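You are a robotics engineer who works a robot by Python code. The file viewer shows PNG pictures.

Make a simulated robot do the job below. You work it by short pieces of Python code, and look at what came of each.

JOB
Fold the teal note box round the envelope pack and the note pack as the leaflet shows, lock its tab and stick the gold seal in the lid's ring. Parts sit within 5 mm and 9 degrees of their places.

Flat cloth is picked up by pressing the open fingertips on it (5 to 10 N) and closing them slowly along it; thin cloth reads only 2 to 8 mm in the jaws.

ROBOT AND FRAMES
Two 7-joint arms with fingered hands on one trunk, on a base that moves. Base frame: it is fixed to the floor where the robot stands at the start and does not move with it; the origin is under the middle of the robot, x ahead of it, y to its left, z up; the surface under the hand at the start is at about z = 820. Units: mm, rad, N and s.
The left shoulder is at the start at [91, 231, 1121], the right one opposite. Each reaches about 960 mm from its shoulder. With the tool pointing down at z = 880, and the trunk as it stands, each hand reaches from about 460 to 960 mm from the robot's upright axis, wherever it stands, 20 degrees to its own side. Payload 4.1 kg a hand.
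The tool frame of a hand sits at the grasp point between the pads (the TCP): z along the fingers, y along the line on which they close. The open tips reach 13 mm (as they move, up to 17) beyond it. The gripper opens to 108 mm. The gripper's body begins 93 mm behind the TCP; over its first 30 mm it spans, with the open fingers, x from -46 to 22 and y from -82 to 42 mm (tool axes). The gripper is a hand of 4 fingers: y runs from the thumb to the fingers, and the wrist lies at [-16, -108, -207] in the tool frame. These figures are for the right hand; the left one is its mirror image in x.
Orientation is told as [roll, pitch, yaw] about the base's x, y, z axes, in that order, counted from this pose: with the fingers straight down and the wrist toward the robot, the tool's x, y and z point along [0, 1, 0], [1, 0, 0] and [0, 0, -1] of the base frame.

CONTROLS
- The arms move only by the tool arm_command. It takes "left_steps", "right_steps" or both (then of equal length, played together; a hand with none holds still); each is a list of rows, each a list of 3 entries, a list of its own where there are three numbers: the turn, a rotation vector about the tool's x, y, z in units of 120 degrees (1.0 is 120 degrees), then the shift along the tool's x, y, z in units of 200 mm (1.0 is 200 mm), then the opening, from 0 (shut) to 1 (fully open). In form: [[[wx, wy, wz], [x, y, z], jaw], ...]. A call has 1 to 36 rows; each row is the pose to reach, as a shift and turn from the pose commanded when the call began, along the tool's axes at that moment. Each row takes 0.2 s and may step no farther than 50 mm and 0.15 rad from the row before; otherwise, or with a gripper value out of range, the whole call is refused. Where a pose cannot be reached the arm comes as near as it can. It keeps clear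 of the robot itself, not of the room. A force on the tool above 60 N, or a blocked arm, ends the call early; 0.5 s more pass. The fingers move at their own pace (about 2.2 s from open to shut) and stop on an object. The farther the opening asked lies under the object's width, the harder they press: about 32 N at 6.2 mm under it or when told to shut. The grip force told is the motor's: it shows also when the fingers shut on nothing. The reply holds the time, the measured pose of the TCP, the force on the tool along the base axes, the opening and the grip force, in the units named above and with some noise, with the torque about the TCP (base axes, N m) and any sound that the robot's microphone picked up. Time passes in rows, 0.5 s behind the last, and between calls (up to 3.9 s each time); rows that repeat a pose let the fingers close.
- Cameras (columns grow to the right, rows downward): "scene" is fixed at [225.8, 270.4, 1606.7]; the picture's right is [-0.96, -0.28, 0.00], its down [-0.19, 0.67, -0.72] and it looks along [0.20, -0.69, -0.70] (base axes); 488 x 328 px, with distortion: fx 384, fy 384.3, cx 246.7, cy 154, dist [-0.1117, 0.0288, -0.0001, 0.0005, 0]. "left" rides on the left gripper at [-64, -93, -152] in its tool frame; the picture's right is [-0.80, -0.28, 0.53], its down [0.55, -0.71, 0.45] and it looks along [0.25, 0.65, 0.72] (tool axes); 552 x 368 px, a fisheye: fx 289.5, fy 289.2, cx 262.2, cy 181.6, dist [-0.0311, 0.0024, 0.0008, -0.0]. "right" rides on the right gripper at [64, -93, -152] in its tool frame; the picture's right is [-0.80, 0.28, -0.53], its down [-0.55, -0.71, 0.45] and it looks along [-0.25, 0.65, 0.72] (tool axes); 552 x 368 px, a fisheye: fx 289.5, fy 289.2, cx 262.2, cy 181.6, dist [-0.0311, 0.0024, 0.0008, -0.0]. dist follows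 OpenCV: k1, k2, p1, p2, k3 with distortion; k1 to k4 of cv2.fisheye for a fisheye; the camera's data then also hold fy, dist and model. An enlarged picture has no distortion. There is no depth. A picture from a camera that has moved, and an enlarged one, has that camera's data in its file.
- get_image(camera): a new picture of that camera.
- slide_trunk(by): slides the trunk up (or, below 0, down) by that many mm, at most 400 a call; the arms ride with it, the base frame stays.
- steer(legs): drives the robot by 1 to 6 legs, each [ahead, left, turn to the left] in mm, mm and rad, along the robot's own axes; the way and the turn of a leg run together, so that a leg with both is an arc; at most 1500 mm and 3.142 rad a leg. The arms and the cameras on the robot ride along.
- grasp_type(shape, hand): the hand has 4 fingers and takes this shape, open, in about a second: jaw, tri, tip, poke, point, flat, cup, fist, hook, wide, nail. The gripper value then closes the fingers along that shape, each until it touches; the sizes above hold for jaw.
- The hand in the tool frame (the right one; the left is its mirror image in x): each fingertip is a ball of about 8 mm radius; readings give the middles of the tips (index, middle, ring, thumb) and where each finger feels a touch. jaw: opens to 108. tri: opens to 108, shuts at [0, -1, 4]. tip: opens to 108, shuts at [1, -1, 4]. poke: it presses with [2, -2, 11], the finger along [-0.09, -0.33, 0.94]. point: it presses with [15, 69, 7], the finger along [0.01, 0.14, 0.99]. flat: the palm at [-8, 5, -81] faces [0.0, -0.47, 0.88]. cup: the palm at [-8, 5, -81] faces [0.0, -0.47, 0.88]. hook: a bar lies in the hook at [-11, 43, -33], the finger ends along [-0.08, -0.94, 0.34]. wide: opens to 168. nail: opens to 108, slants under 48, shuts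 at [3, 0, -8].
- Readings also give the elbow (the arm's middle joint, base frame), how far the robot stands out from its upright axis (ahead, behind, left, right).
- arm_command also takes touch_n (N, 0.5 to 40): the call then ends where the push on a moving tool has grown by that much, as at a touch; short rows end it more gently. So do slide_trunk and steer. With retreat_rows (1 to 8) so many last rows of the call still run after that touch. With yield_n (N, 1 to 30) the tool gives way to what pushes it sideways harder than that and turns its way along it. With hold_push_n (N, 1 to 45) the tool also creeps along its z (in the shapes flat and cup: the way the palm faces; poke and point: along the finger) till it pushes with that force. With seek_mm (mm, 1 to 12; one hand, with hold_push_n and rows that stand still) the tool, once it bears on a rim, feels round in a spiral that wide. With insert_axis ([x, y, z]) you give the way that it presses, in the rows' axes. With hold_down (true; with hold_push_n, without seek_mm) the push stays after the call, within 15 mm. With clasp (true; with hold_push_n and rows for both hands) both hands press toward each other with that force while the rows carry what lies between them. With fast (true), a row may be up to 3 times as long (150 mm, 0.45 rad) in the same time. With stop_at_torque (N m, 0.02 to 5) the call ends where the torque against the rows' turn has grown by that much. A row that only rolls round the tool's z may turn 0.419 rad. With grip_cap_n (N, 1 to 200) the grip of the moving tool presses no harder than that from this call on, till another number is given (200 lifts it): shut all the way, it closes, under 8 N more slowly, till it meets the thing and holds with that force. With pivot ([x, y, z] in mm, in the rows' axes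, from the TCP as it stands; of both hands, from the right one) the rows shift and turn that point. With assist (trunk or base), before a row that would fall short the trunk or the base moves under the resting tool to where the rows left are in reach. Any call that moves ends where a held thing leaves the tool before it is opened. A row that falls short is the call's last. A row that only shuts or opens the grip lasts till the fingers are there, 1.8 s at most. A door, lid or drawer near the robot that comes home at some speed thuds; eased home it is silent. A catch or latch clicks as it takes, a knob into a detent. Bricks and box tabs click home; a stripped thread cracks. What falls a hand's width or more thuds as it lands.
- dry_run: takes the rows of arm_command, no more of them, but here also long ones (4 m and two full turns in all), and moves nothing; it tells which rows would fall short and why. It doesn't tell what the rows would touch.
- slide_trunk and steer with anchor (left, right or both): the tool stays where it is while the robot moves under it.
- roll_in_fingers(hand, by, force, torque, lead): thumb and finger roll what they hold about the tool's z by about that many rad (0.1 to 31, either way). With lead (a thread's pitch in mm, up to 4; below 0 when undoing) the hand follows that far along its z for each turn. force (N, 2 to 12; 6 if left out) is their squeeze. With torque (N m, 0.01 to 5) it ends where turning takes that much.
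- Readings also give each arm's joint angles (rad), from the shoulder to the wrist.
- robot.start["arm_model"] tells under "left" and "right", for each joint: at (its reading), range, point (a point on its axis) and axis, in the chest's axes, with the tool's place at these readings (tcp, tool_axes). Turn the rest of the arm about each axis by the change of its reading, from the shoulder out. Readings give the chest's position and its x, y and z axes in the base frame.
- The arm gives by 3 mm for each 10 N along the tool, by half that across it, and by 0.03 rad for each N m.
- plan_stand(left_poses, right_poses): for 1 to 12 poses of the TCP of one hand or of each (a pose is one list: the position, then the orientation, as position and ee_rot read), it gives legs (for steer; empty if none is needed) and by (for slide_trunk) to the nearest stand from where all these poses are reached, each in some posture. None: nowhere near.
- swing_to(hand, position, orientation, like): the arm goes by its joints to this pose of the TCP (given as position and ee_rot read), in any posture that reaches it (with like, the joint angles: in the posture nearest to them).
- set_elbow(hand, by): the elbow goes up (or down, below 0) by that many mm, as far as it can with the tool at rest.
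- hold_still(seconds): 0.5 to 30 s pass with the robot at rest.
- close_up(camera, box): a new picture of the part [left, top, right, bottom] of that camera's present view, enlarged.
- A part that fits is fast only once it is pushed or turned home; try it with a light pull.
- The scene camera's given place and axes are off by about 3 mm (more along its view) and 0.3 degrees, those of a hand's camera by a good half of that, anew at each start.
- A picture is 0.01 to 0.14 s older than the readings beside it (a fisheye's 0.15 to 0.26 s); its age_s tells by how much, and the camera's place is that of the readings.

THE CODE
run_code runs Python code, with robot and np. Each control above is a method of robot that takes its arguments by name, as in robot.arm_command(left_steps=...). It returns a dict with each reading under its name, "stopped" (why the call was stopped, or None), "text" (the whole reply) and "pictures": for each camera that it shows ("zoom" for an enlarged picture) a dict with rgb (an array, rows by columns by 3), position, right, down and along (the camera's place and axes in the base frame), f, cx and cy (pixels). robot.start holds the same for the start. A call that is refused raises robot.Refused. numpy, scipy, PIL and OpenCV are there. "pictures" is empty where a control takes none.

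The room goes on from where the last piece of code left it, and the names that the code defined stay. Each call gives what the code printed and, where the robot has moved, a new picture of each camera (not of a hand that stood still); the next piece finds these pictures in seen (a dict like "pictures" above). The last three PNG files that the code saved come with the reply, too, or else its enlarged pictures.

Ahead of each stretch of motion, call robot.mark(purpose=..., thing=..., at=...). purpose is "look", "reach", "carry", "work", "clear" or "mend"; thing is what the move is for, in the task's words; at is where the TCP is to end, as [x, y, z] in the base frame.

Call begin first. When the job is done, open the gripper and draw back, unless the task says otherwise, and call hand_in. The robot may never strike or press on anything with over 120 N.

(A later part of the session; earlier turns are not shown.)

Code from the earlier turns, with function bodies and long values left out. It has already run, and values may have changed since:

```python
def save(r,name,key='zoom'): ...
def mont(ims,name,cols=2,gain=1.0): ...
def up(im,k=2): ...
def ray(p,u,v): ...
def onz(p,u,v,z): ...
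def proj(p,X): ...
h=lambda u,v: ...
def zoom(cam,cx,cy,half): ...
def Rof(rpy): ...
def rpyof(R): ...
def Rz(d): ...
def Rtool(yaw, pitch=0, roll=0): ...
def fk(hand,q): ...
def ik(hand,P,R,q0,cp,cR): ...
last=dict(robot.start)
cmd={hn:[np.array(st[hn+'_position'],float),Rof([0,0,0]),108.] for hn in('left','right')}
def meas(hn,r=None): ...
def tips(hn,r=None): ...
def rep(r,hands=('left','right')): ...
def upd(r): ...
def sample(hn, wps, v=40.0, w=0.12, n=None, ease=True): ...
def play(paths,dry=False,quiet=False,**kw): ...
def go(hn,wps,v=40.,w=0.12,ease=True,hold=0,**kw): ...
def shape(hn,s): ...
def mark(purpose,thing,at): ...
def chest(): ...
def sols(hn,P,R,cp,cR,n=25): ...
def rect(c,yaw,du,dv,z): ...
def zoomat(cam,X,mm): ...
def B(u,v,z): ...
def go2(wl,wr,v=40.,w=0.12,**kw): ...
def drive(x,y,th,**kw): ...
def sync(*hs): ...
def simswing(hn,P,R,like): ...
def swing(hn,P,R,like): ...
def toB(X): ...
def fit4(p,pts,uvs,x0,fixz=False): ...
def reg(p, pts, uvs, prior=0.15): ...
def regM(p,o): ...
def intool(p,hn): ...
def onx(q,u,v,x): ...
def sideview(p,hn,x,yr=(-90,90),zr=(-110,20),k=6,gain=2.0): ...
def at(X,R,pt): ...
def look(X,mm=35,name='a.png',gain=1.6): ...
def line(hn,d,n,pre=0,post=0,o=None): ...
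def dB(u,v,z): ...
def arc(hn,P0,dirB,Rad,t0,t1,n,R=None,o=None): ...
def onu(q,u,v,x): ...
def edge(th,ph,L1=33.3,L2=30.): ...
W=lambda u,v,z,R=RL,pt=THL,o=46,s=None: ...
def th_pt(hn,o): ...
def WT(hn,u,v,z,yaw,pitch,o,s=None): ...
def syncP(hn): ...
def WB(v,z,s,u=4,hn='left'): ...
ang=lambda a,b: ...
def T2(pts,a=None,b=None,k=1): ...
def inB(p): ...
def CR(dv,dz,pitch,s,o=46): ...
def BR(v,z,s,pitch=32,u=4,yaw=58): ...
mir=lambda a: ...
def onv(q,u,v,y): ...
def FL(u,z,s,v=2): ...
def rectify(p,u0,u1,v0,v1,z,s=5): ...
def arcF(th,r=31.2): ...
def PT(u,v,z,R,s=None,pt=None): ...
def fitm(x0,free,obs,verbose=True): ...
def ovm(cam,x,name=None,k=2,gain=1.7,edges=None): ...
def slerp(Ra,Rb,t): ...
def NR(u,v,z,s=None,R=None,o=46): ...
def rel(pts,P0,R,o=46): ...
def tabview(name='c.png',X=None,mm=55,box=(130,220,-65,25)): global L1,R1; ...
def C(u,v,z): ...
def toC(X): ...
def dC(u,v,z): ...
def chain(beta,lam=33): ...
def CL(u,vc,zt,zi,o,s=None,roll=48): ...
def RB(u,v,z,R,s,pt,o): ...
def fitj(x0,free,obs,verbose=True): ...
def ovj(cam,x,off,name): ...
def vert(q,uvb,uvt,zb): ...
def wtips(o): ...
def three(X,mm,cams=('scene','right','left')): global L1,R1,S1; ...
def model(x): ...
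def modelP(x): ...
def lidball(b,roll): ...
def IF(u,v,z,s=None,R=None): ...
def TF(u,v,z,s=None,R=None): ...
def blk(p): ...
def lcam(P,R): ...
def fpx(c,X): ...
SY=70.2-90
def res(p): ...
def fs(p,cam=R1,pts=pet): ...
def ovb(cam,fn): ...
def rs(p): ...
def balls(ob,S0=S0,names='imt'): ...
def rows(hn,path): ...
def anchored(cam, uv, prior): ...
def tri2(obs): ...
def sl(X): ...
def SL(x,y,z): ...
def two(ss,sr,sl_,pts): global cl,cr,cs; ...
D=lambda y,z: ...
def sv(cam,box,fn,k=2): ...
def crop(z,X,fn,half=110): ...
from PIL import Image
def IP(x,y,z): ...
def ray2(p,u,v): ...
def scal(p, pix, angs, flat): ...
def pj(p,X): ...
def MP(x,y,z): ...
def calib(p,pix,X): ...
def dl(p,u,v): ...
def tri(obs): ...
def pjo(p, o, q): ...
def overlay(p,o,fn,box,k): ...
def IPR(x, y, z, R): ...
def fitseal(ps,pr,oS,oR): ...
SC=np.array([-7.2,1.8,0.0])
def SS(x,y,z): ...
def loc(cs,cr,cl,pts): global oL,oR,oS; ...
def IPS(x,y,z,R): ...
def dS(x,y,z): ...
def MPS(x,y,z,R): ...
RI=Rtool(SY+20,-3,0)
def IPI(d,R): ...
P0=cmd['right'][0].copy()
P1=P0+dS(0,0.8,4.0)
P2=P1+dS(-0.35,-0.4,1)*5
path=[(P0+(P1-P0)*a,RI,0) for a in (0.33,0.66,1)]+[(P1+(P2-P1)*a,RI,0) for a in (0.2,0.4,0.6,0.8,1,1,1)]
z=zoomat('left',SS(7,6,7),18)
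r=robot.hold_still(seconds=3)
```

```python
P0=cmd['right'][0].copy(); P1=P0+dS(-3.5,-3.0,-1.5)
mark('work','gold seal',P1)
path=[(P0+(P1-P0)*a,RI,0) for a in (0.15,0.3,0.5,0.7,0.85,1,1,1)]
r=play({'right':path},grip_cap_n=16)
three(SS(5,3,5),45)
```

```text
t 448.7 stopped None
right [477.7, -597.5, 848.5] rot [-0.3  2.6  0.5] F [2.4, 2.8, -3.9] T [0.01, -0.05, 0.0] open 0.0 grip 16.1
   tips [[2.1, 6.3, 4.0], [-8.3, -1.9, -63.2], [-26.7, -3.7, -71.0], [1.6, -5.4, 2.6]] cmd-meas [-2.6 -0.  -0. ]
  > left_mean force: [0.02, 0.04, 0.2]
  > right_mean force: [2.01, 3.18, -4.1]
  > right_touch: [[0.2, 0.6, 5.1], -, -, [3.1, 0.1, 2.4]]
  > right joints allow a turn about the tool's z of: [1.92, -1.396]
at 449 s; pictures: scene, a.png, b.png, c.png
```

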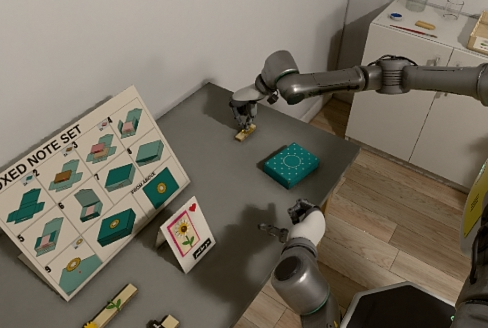

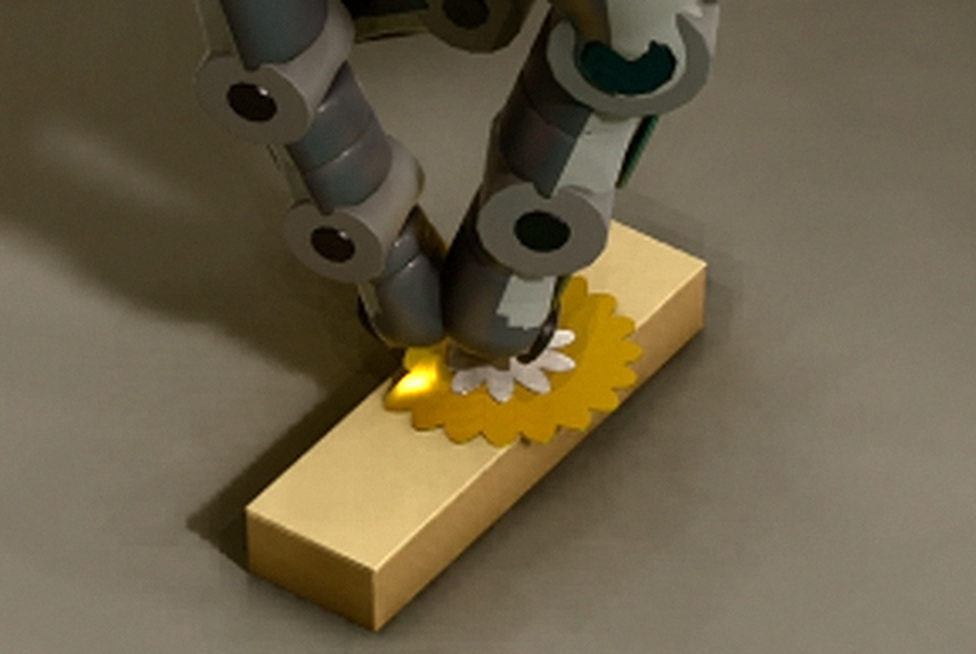

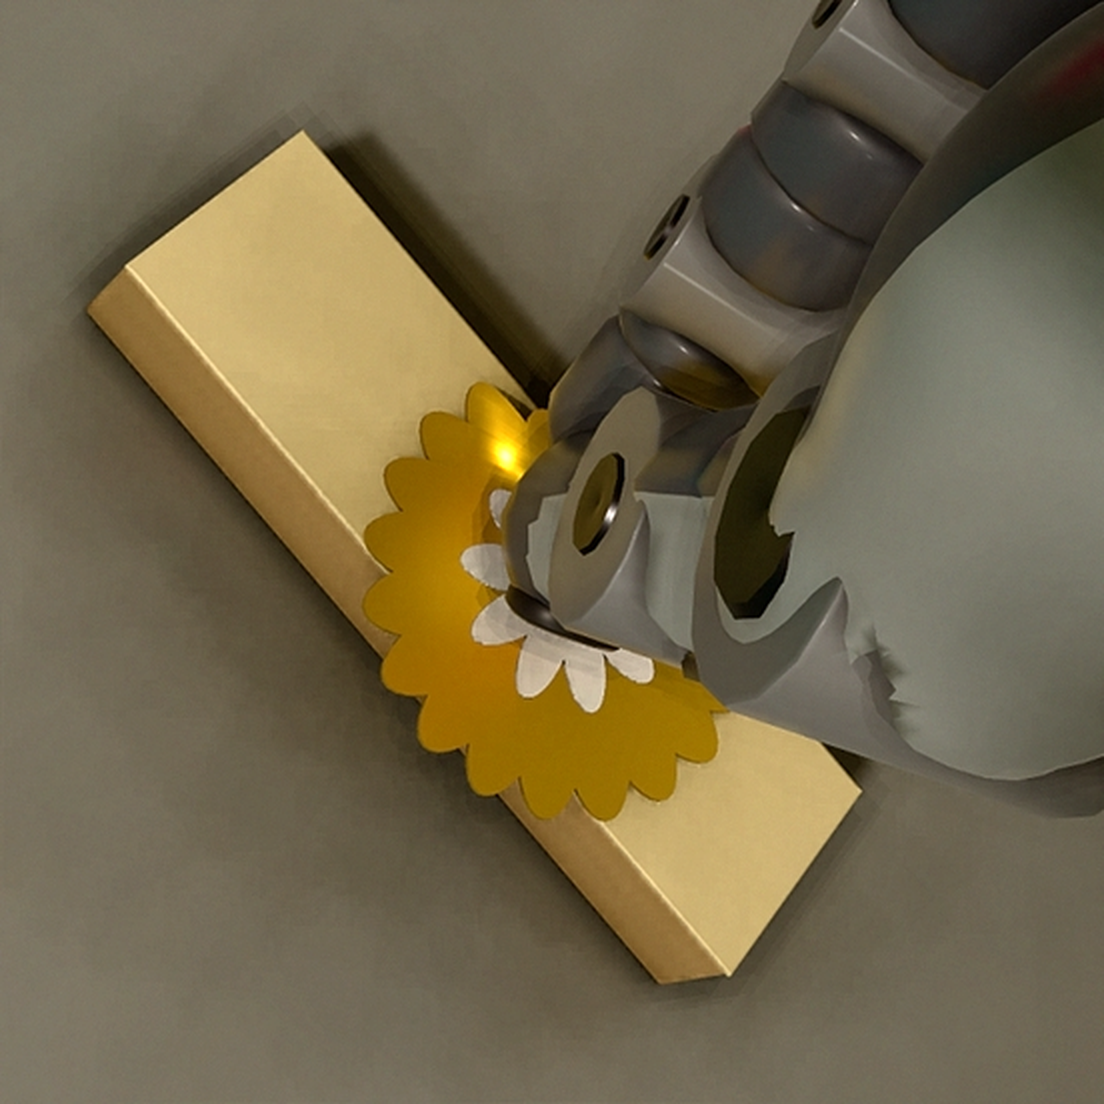

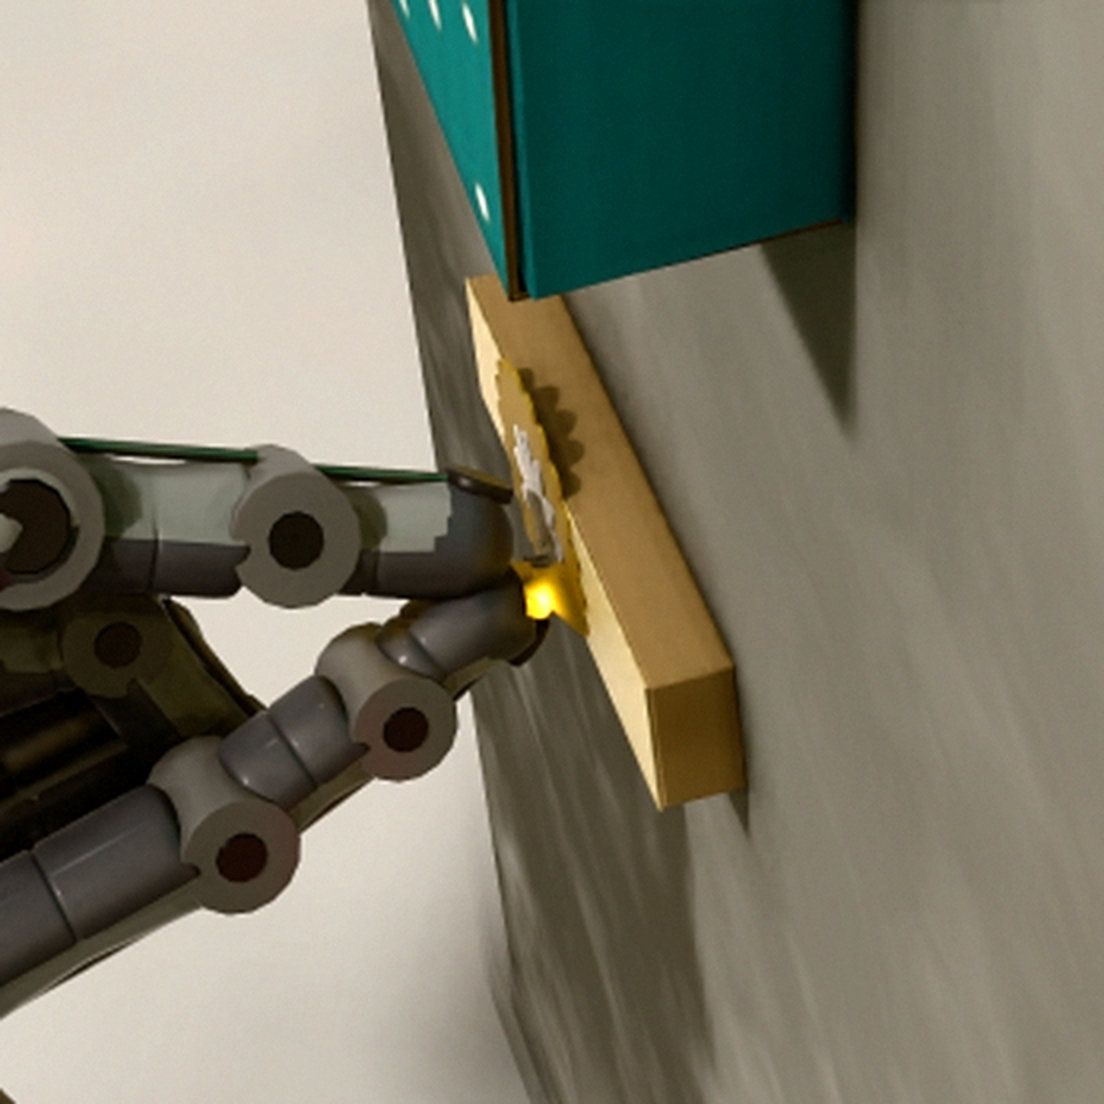

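```python
RE=Rtool(SY-2,0,0)
P0=cmd['right'][0].copy()
Pa=SS(-3,2.5,21.5); Pb=SS(-3,2.5,15.5)
print(sl(P0)-SC)
mark('mend','gold seal',Pb)
path=[(P0+dS(1,1,0),RI,30),(P0+dS(1.5,2,1.5),RI,52)]
Pq=path[-1][0]
for a in (0.2,0.45,0.7,0.9,1): path.append((Pq+(Pa-Pq)*a,slerp(RI,RE,a),52))
for a in (0.15,0.5,0.85,1,1,1): path.append((Pa+(Pb-Pa)*a,RE,52))
play({'right':path},dry=True)
r=play({'right':path},grip_cap_n=5)
if r['stopped']: print('stopped')
three(SS(0,0,3),50)
```

```text
[ 2.   2.9 16.5]
every row is in reach
right fingertips at the last pose, as now bent (base frame): [[480.0, -604.0, 845.0], [468.0, -611.0, 912.0], [460.0, -627.0, 920.0], [469.0, -599.0, 846.0]]
t 451.4 stopped None
right [473.8, -603.9, 848.7] rot [ -0.1  -0.5 -21.3] F [0.0, 0.5, -0.5] T [0.01, 0.02, -0.02] open 50.9 grip 0.1
   tips [[0.5, 34.0, 4.1], [-9.4, -3.9, -51.4], [-27.5, -8.1, -59.4], [-2.4, -34.1, 3.2]] cmd-meas [-0.8  1.8 -1.2]
  > left_mean force: [0.38, -0.05, -0.04]
  > right_mean force: [0.12, 0.18, 0.36]
  > right joints allow a turn about the tool's z of: [1.571, -1.92]
at 451 s; pictures: scene, right, a.png, b.png, c.png
```

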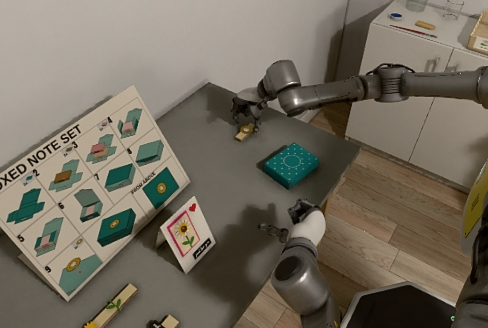

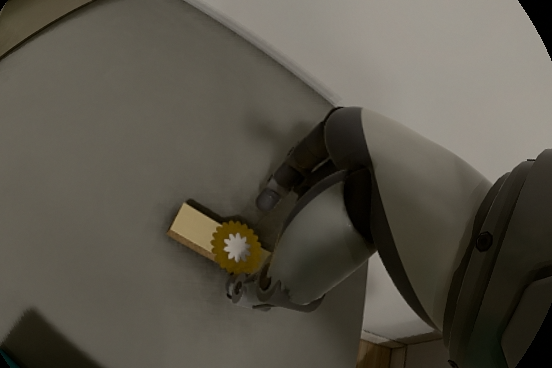

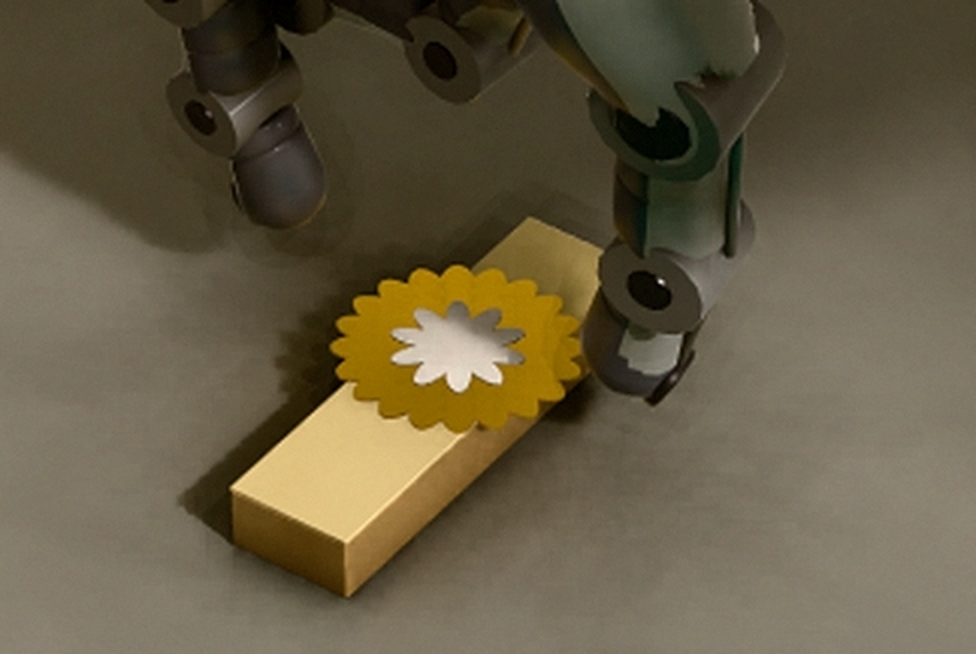

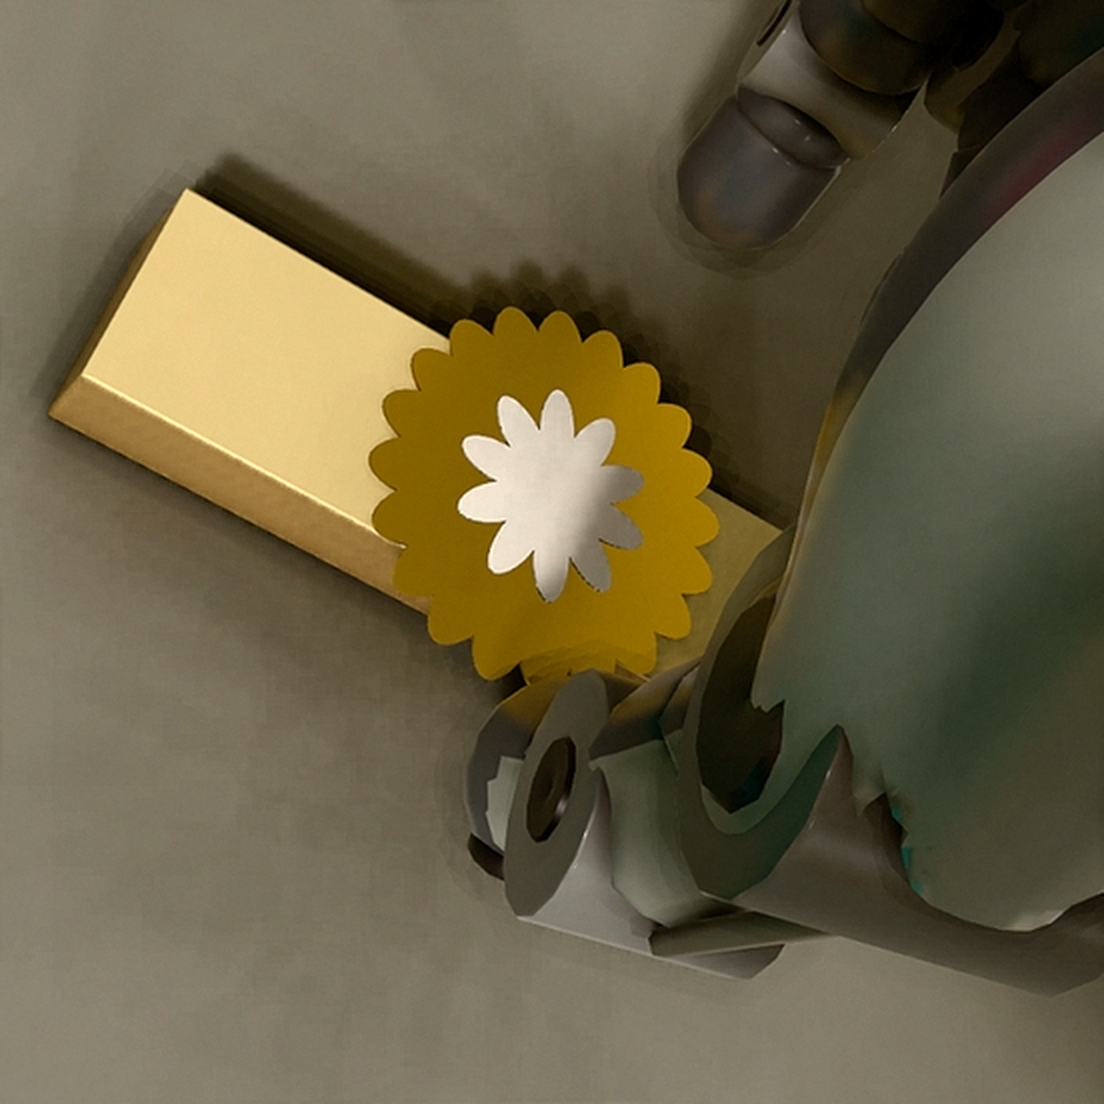

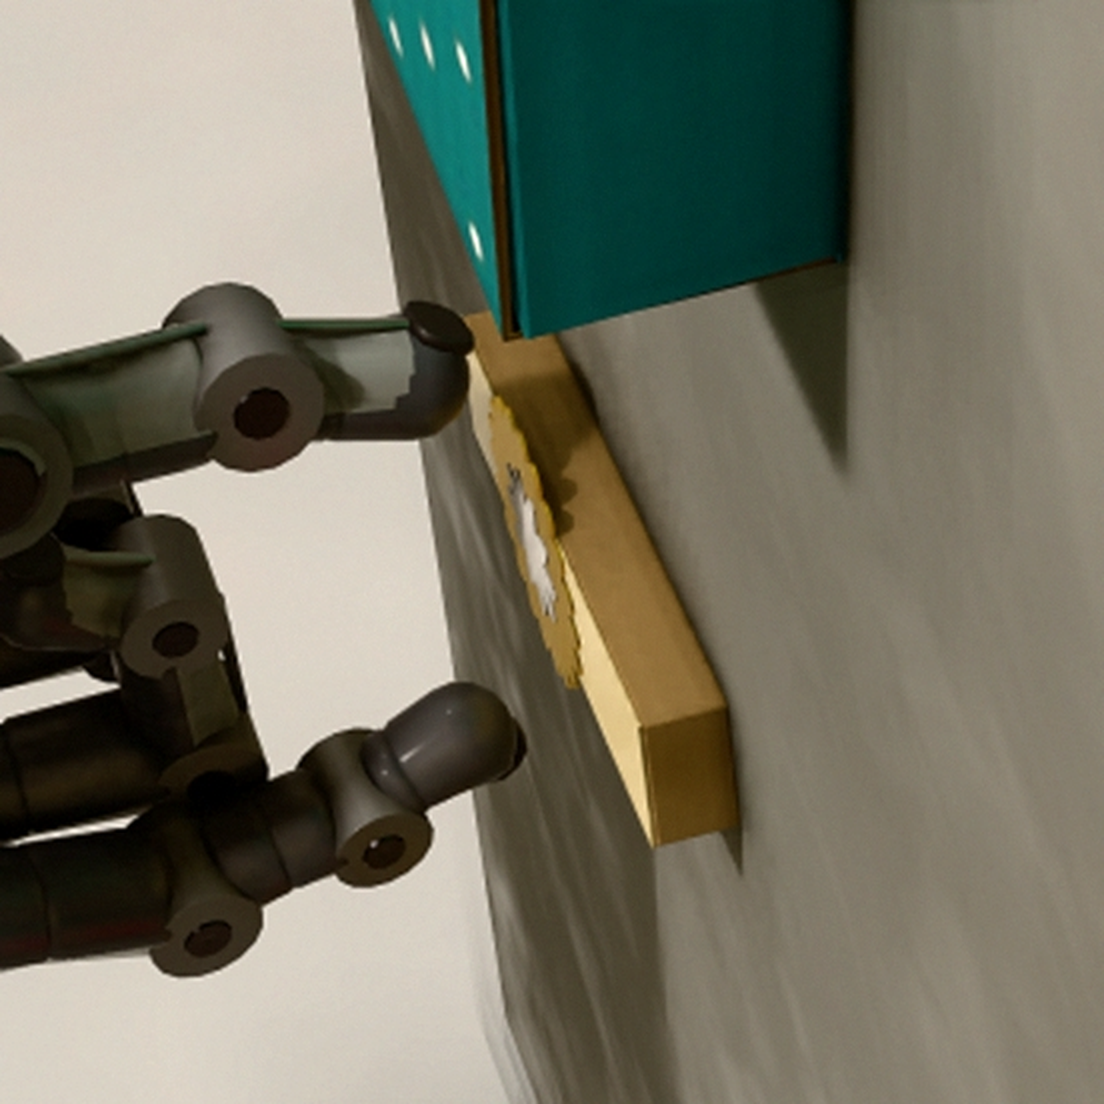

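```python
o=loc([(231,489),(346,541),(347,598)],[(188,188),(83,374),(48,415)],[(654,846),(639,726),(725,705)],
 {'index':((282,183),(738,190),(467,735)),'thumb':((633,345),(545,785),(415,385)),'centre':((458,346),(550,495),(532,540))})
P,R=meas('right')
for t in (last['right_fingertips'][0],last['right_fingertips'][3]): print(sl(P+R@np.array(t))-SC)
```

```text
index SL [-10.   37.7  12.3] seal [-2.8 35.9 12.3] err 0.77
thumb SL [ -9.9 -29.   12.6] seal [ -2.7 -30.8  12.6] err 0.59
centre SL [-6.2  1.   0.2] seal [ 1.  -0.8  0.2] err 0.37
[-4.9 37.9 12.9]
[ -6.  -30.2  13.2]
at 451 s; pictures: none, as the robot has not moved
```

```python
P0=cmd['right'][0].copy(); P=P0+dS(2.5,-2.8,-10.0)
mark('reach','gold seal',P)
r=go('right',[(P,RE,43)],v=3,hold=3)
three(SS(0,0,3),50)
```

```text
t 452.9 stopped None
right [472.2, -599.5, 838.4] rot [ -0.1  -0.5 -21.3] F [0.1, -0.1, 0.3] T [0.03, 0.01, 0.01] open 44.3 grip 0.2
   tips [[-0.8, 28.8, 4.3], [-9.4, -3.9, -51.4], [-27.1, -6.7, -60.8], [-1.6, -29.7, 2.2]] cmd-meas [-1.   0.7 -0.9]
  > left_mean force: [0.18, 0.01, -0.47]
  > right_mean force: [-0.02, -0.18, -0.55]
  > right joints allow a turn about the tool's z of: [1.571, -1.92]
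at 453 s; pictures: scene, right, a.png, b.png, c.png
```

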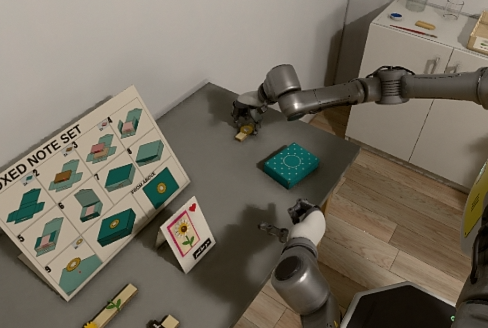

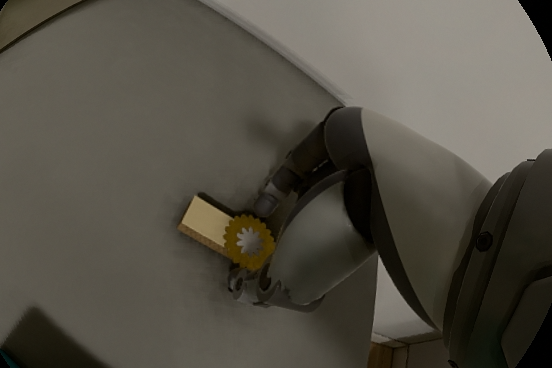

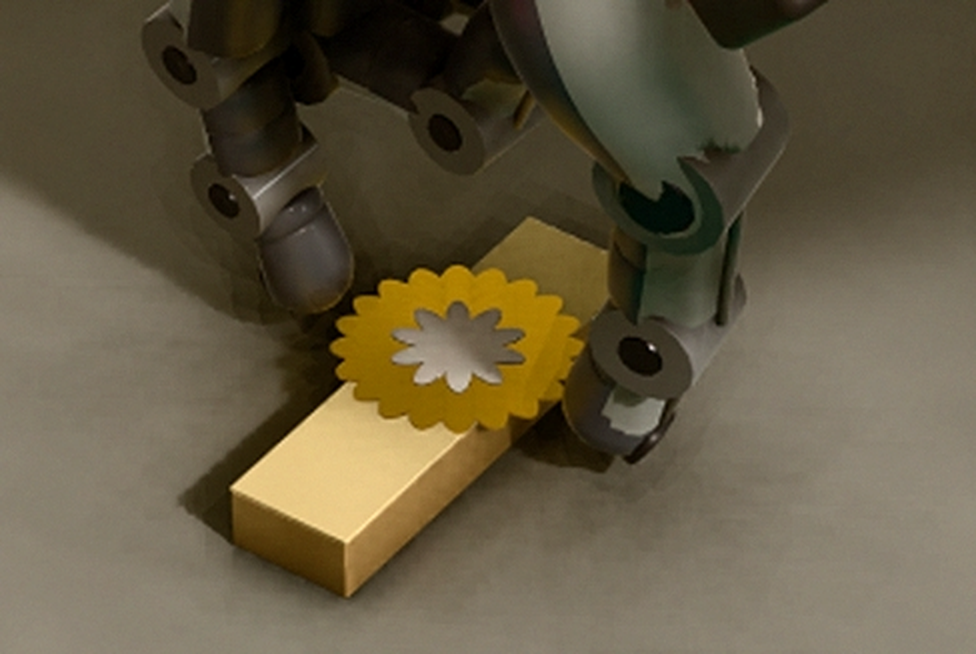

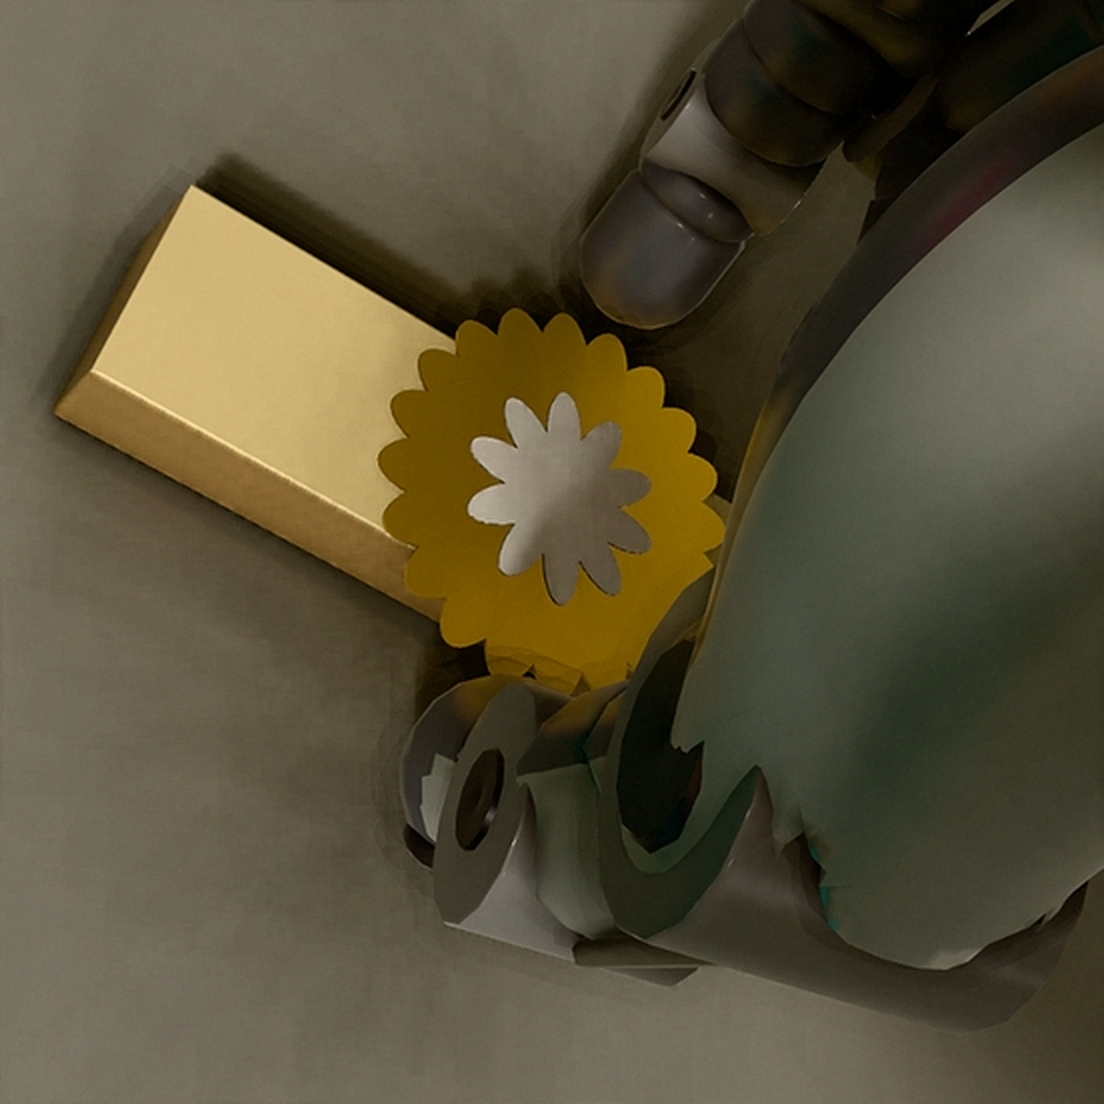

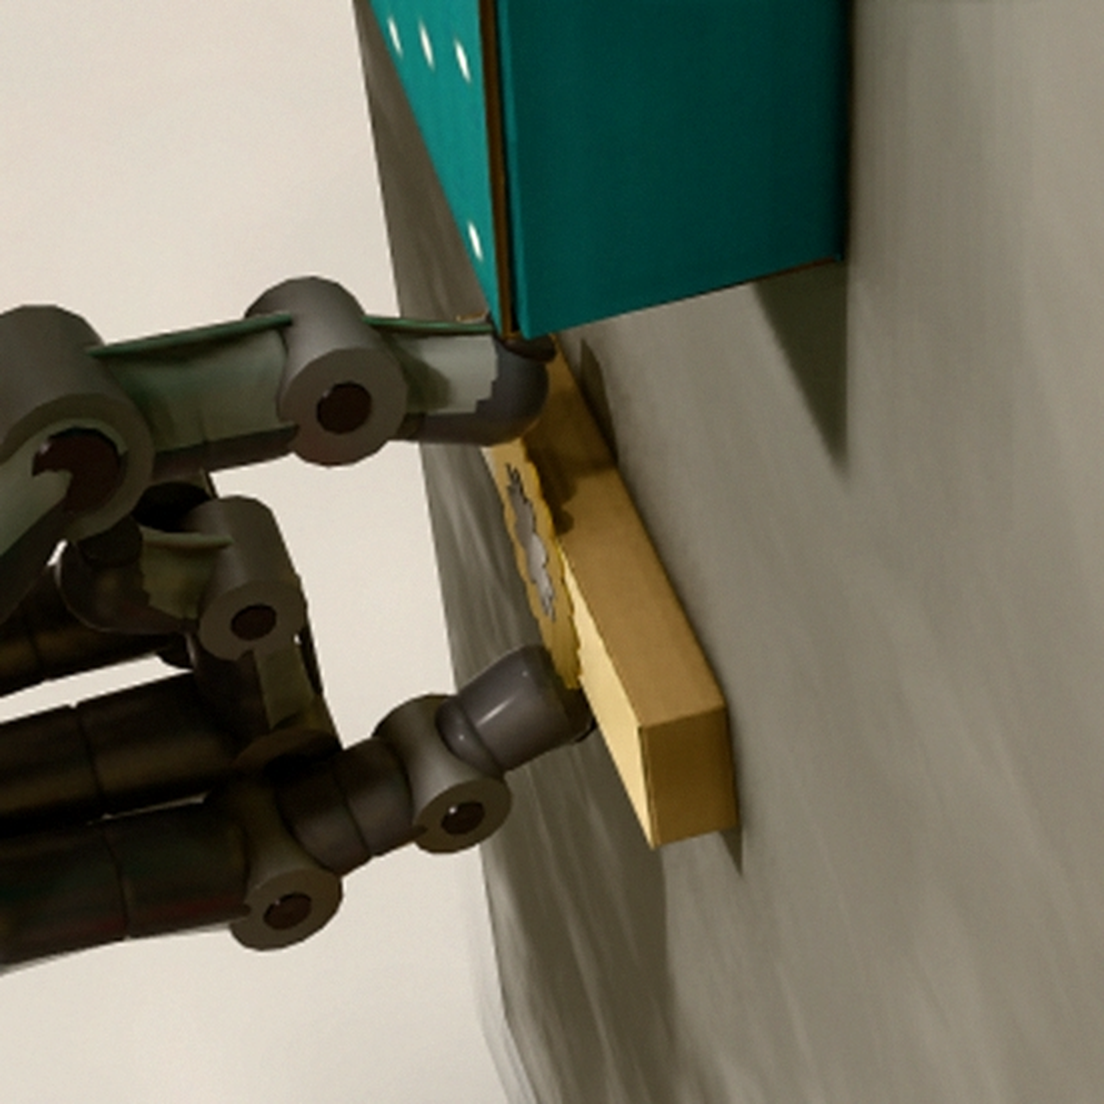

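```python
o=loc([(231,489),(346,541),(347,598)],[(191,184),(93,370),(55,413)],[(654,846),(639,726),(725,705)],
 {'index':((308,267),(643,268),(535,698)),'thumb':((614,405),(483,765),(492,390)),'centre':((458,346),(560,498),(532,540))})
P,R=meas('right')
for t in (last['right_fingertips'][0],last['right_fingertips'][3]): print(sl(P+R@np.array(t))-SC)
```

```text
index SL [-6.  29.5  2.5] seal [ 1.2 27.7  2.5] err 0.67
thumb SL [ -6.5 -27.6   2.8] seal [  0.7 -29.4   2.8] err 0.49
centre SL [-6.6  1.2  0. ] seal [ 0.6 -0.6  0. ] err 0.27
[-2.4 29.7  2.3]
[ -1.7 -28.8   4. ]
at 453 s; pictures: none, as the robot has not moved
```

```python
P0=cmd['right'][0].copy(); P=P0+dS(0,0.2,-1.5)
mark('reach','gold seal',P)
path=[(P0+(P-P0)*a,RE,34) for a in (0.5,0.8,1,1,1)]
r=play({'right':path},grip_cap_n=5)
three(SS(0,0,3),50)
```

```text
t 454.7 stopped None
right [472.2, -599.2, 838.2] rot [ -0.1  -0.5 -21.3] F [-1.2, 0.6, 2.1] T [0.02, -0.02, 0.01] open 35.7 grip 5.1
   tips [[1.0, 24.2, 3.4], [-9.9, -3.0, -61.3], [-26.5, -6.1, -69.4], [-1.7, -26.1, 3.1]] cmd-meas [-0.8  0.4 -2.2]
  > left_mean force: [0.0, -0.26, -0.02]
  > right_mean force: [-1.43, 0.13, 1.81]
  > right_touch: [[-0.5, 19.1, 6.9], -, -, [-0.9, -19.8, 5.0]]
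  > right joints allow a turn about the tool's z of: [1.571, -1.92]
at 455 s; pictures: scene, right, a.png, b.png, c.png
```

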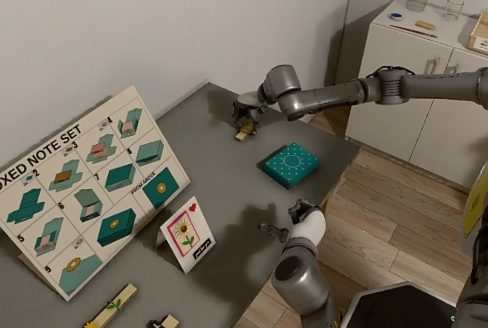

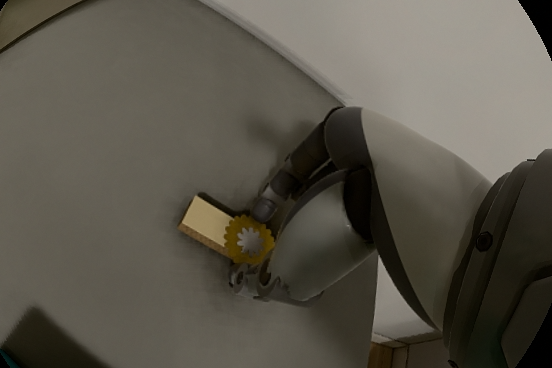

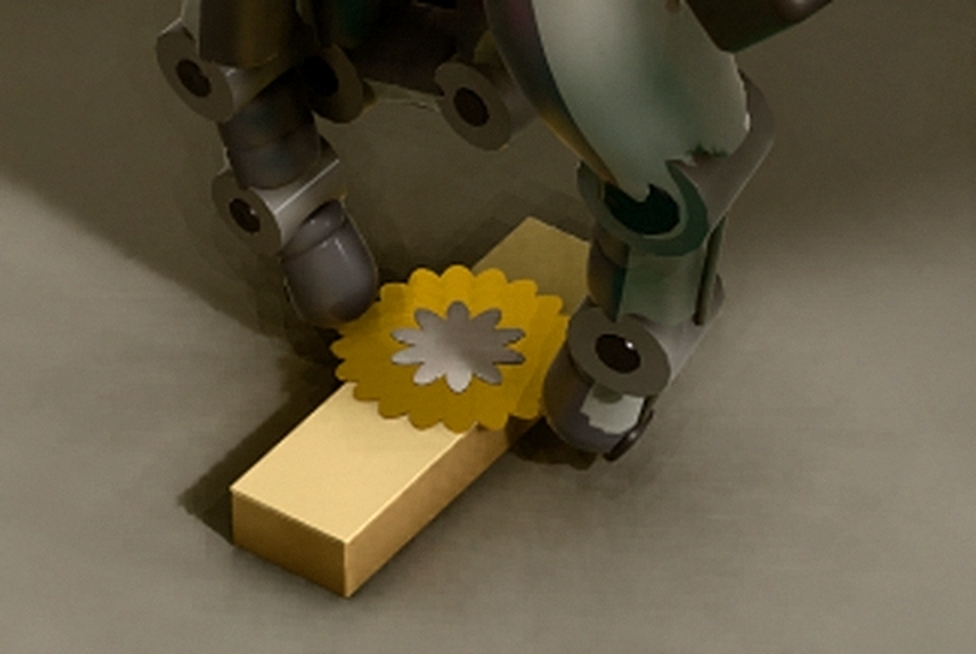

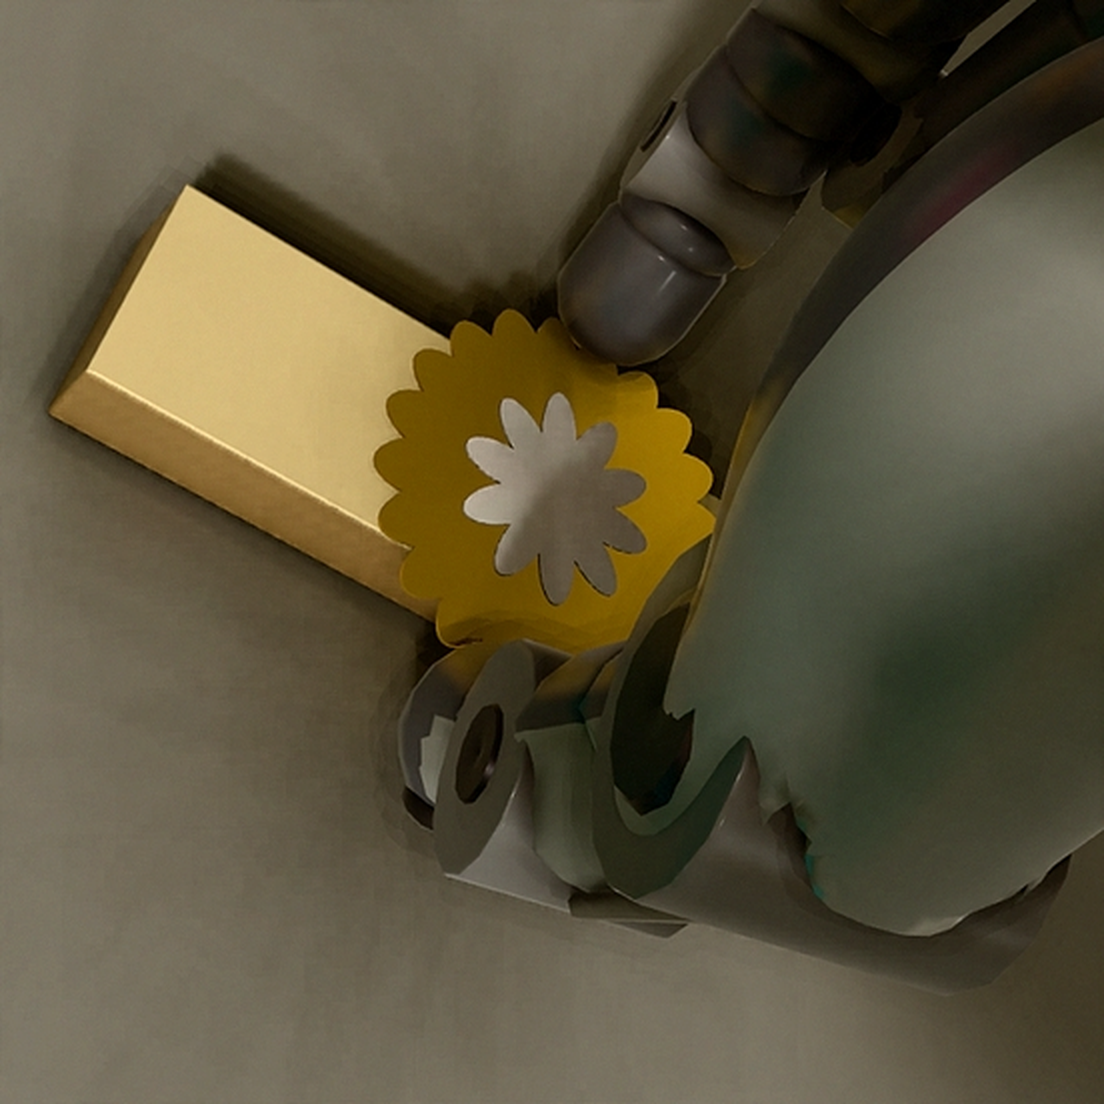

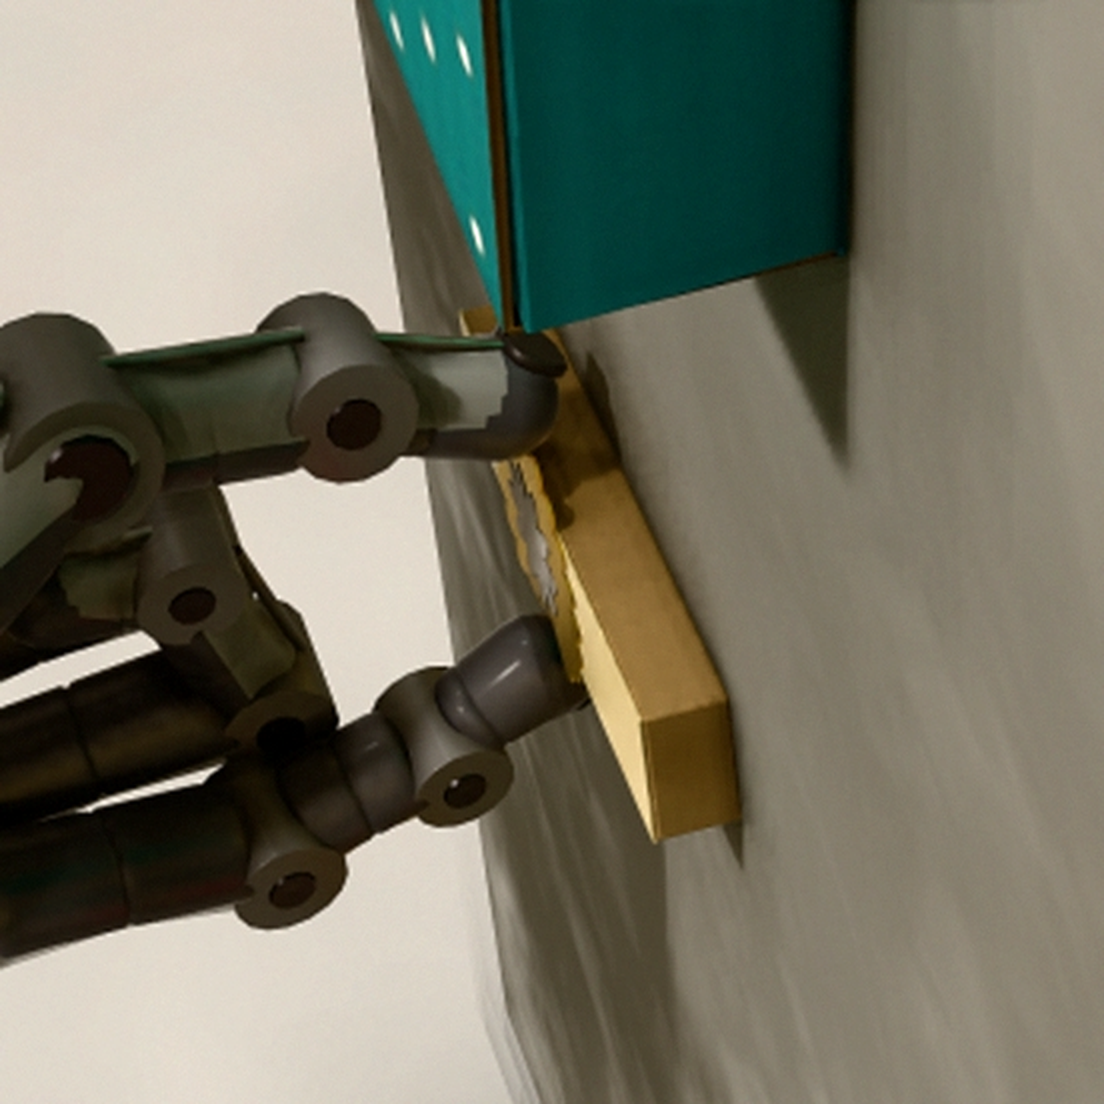

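```python
P0=cmd['right'][0].copy(); P=P0+dS(0,0,6)
mark('carry','gold seal',P)
path=[(P0+(P-P0)*a,RE,34) for a in (0.15,0.35,0.55,0.75,0.9,1,1,1)]
r=play({'right':path})
three(SS(0,0,3),50)
```

```text
t 456.9 stopped stopped in row 8 (right hand): the held thing left the tool; the commanded pose is now the measured one
right [471.5, -598.8, 843.1] rot [ -0.1  -0.5 -21.3] F [0.2, 0.3, 0.2] T [0.01, -0.02, 0.04] open 34.1 grip 0.0
   tips [[-0.7, 25.1, 3.7], [-9.0, -5.4, -51.4], [-27.1, -8.5, -58.7], [-1.7, -25.1, 2.8]] cmd-meas [0. 0. 0.]
  > left_mean force: [0.26, 0.14, -0.45]
  > right_mean force: [0.09, 0.27, 0.46]
  > right joints allow a turn about the tool's z of: [1.571, -1.92]
  > stopped in row 8 (right hand): the held thing left the tool; the commanded pose is now the measured one
at 457 s; pictures: scene, right, a.png, b.png, c.png
```

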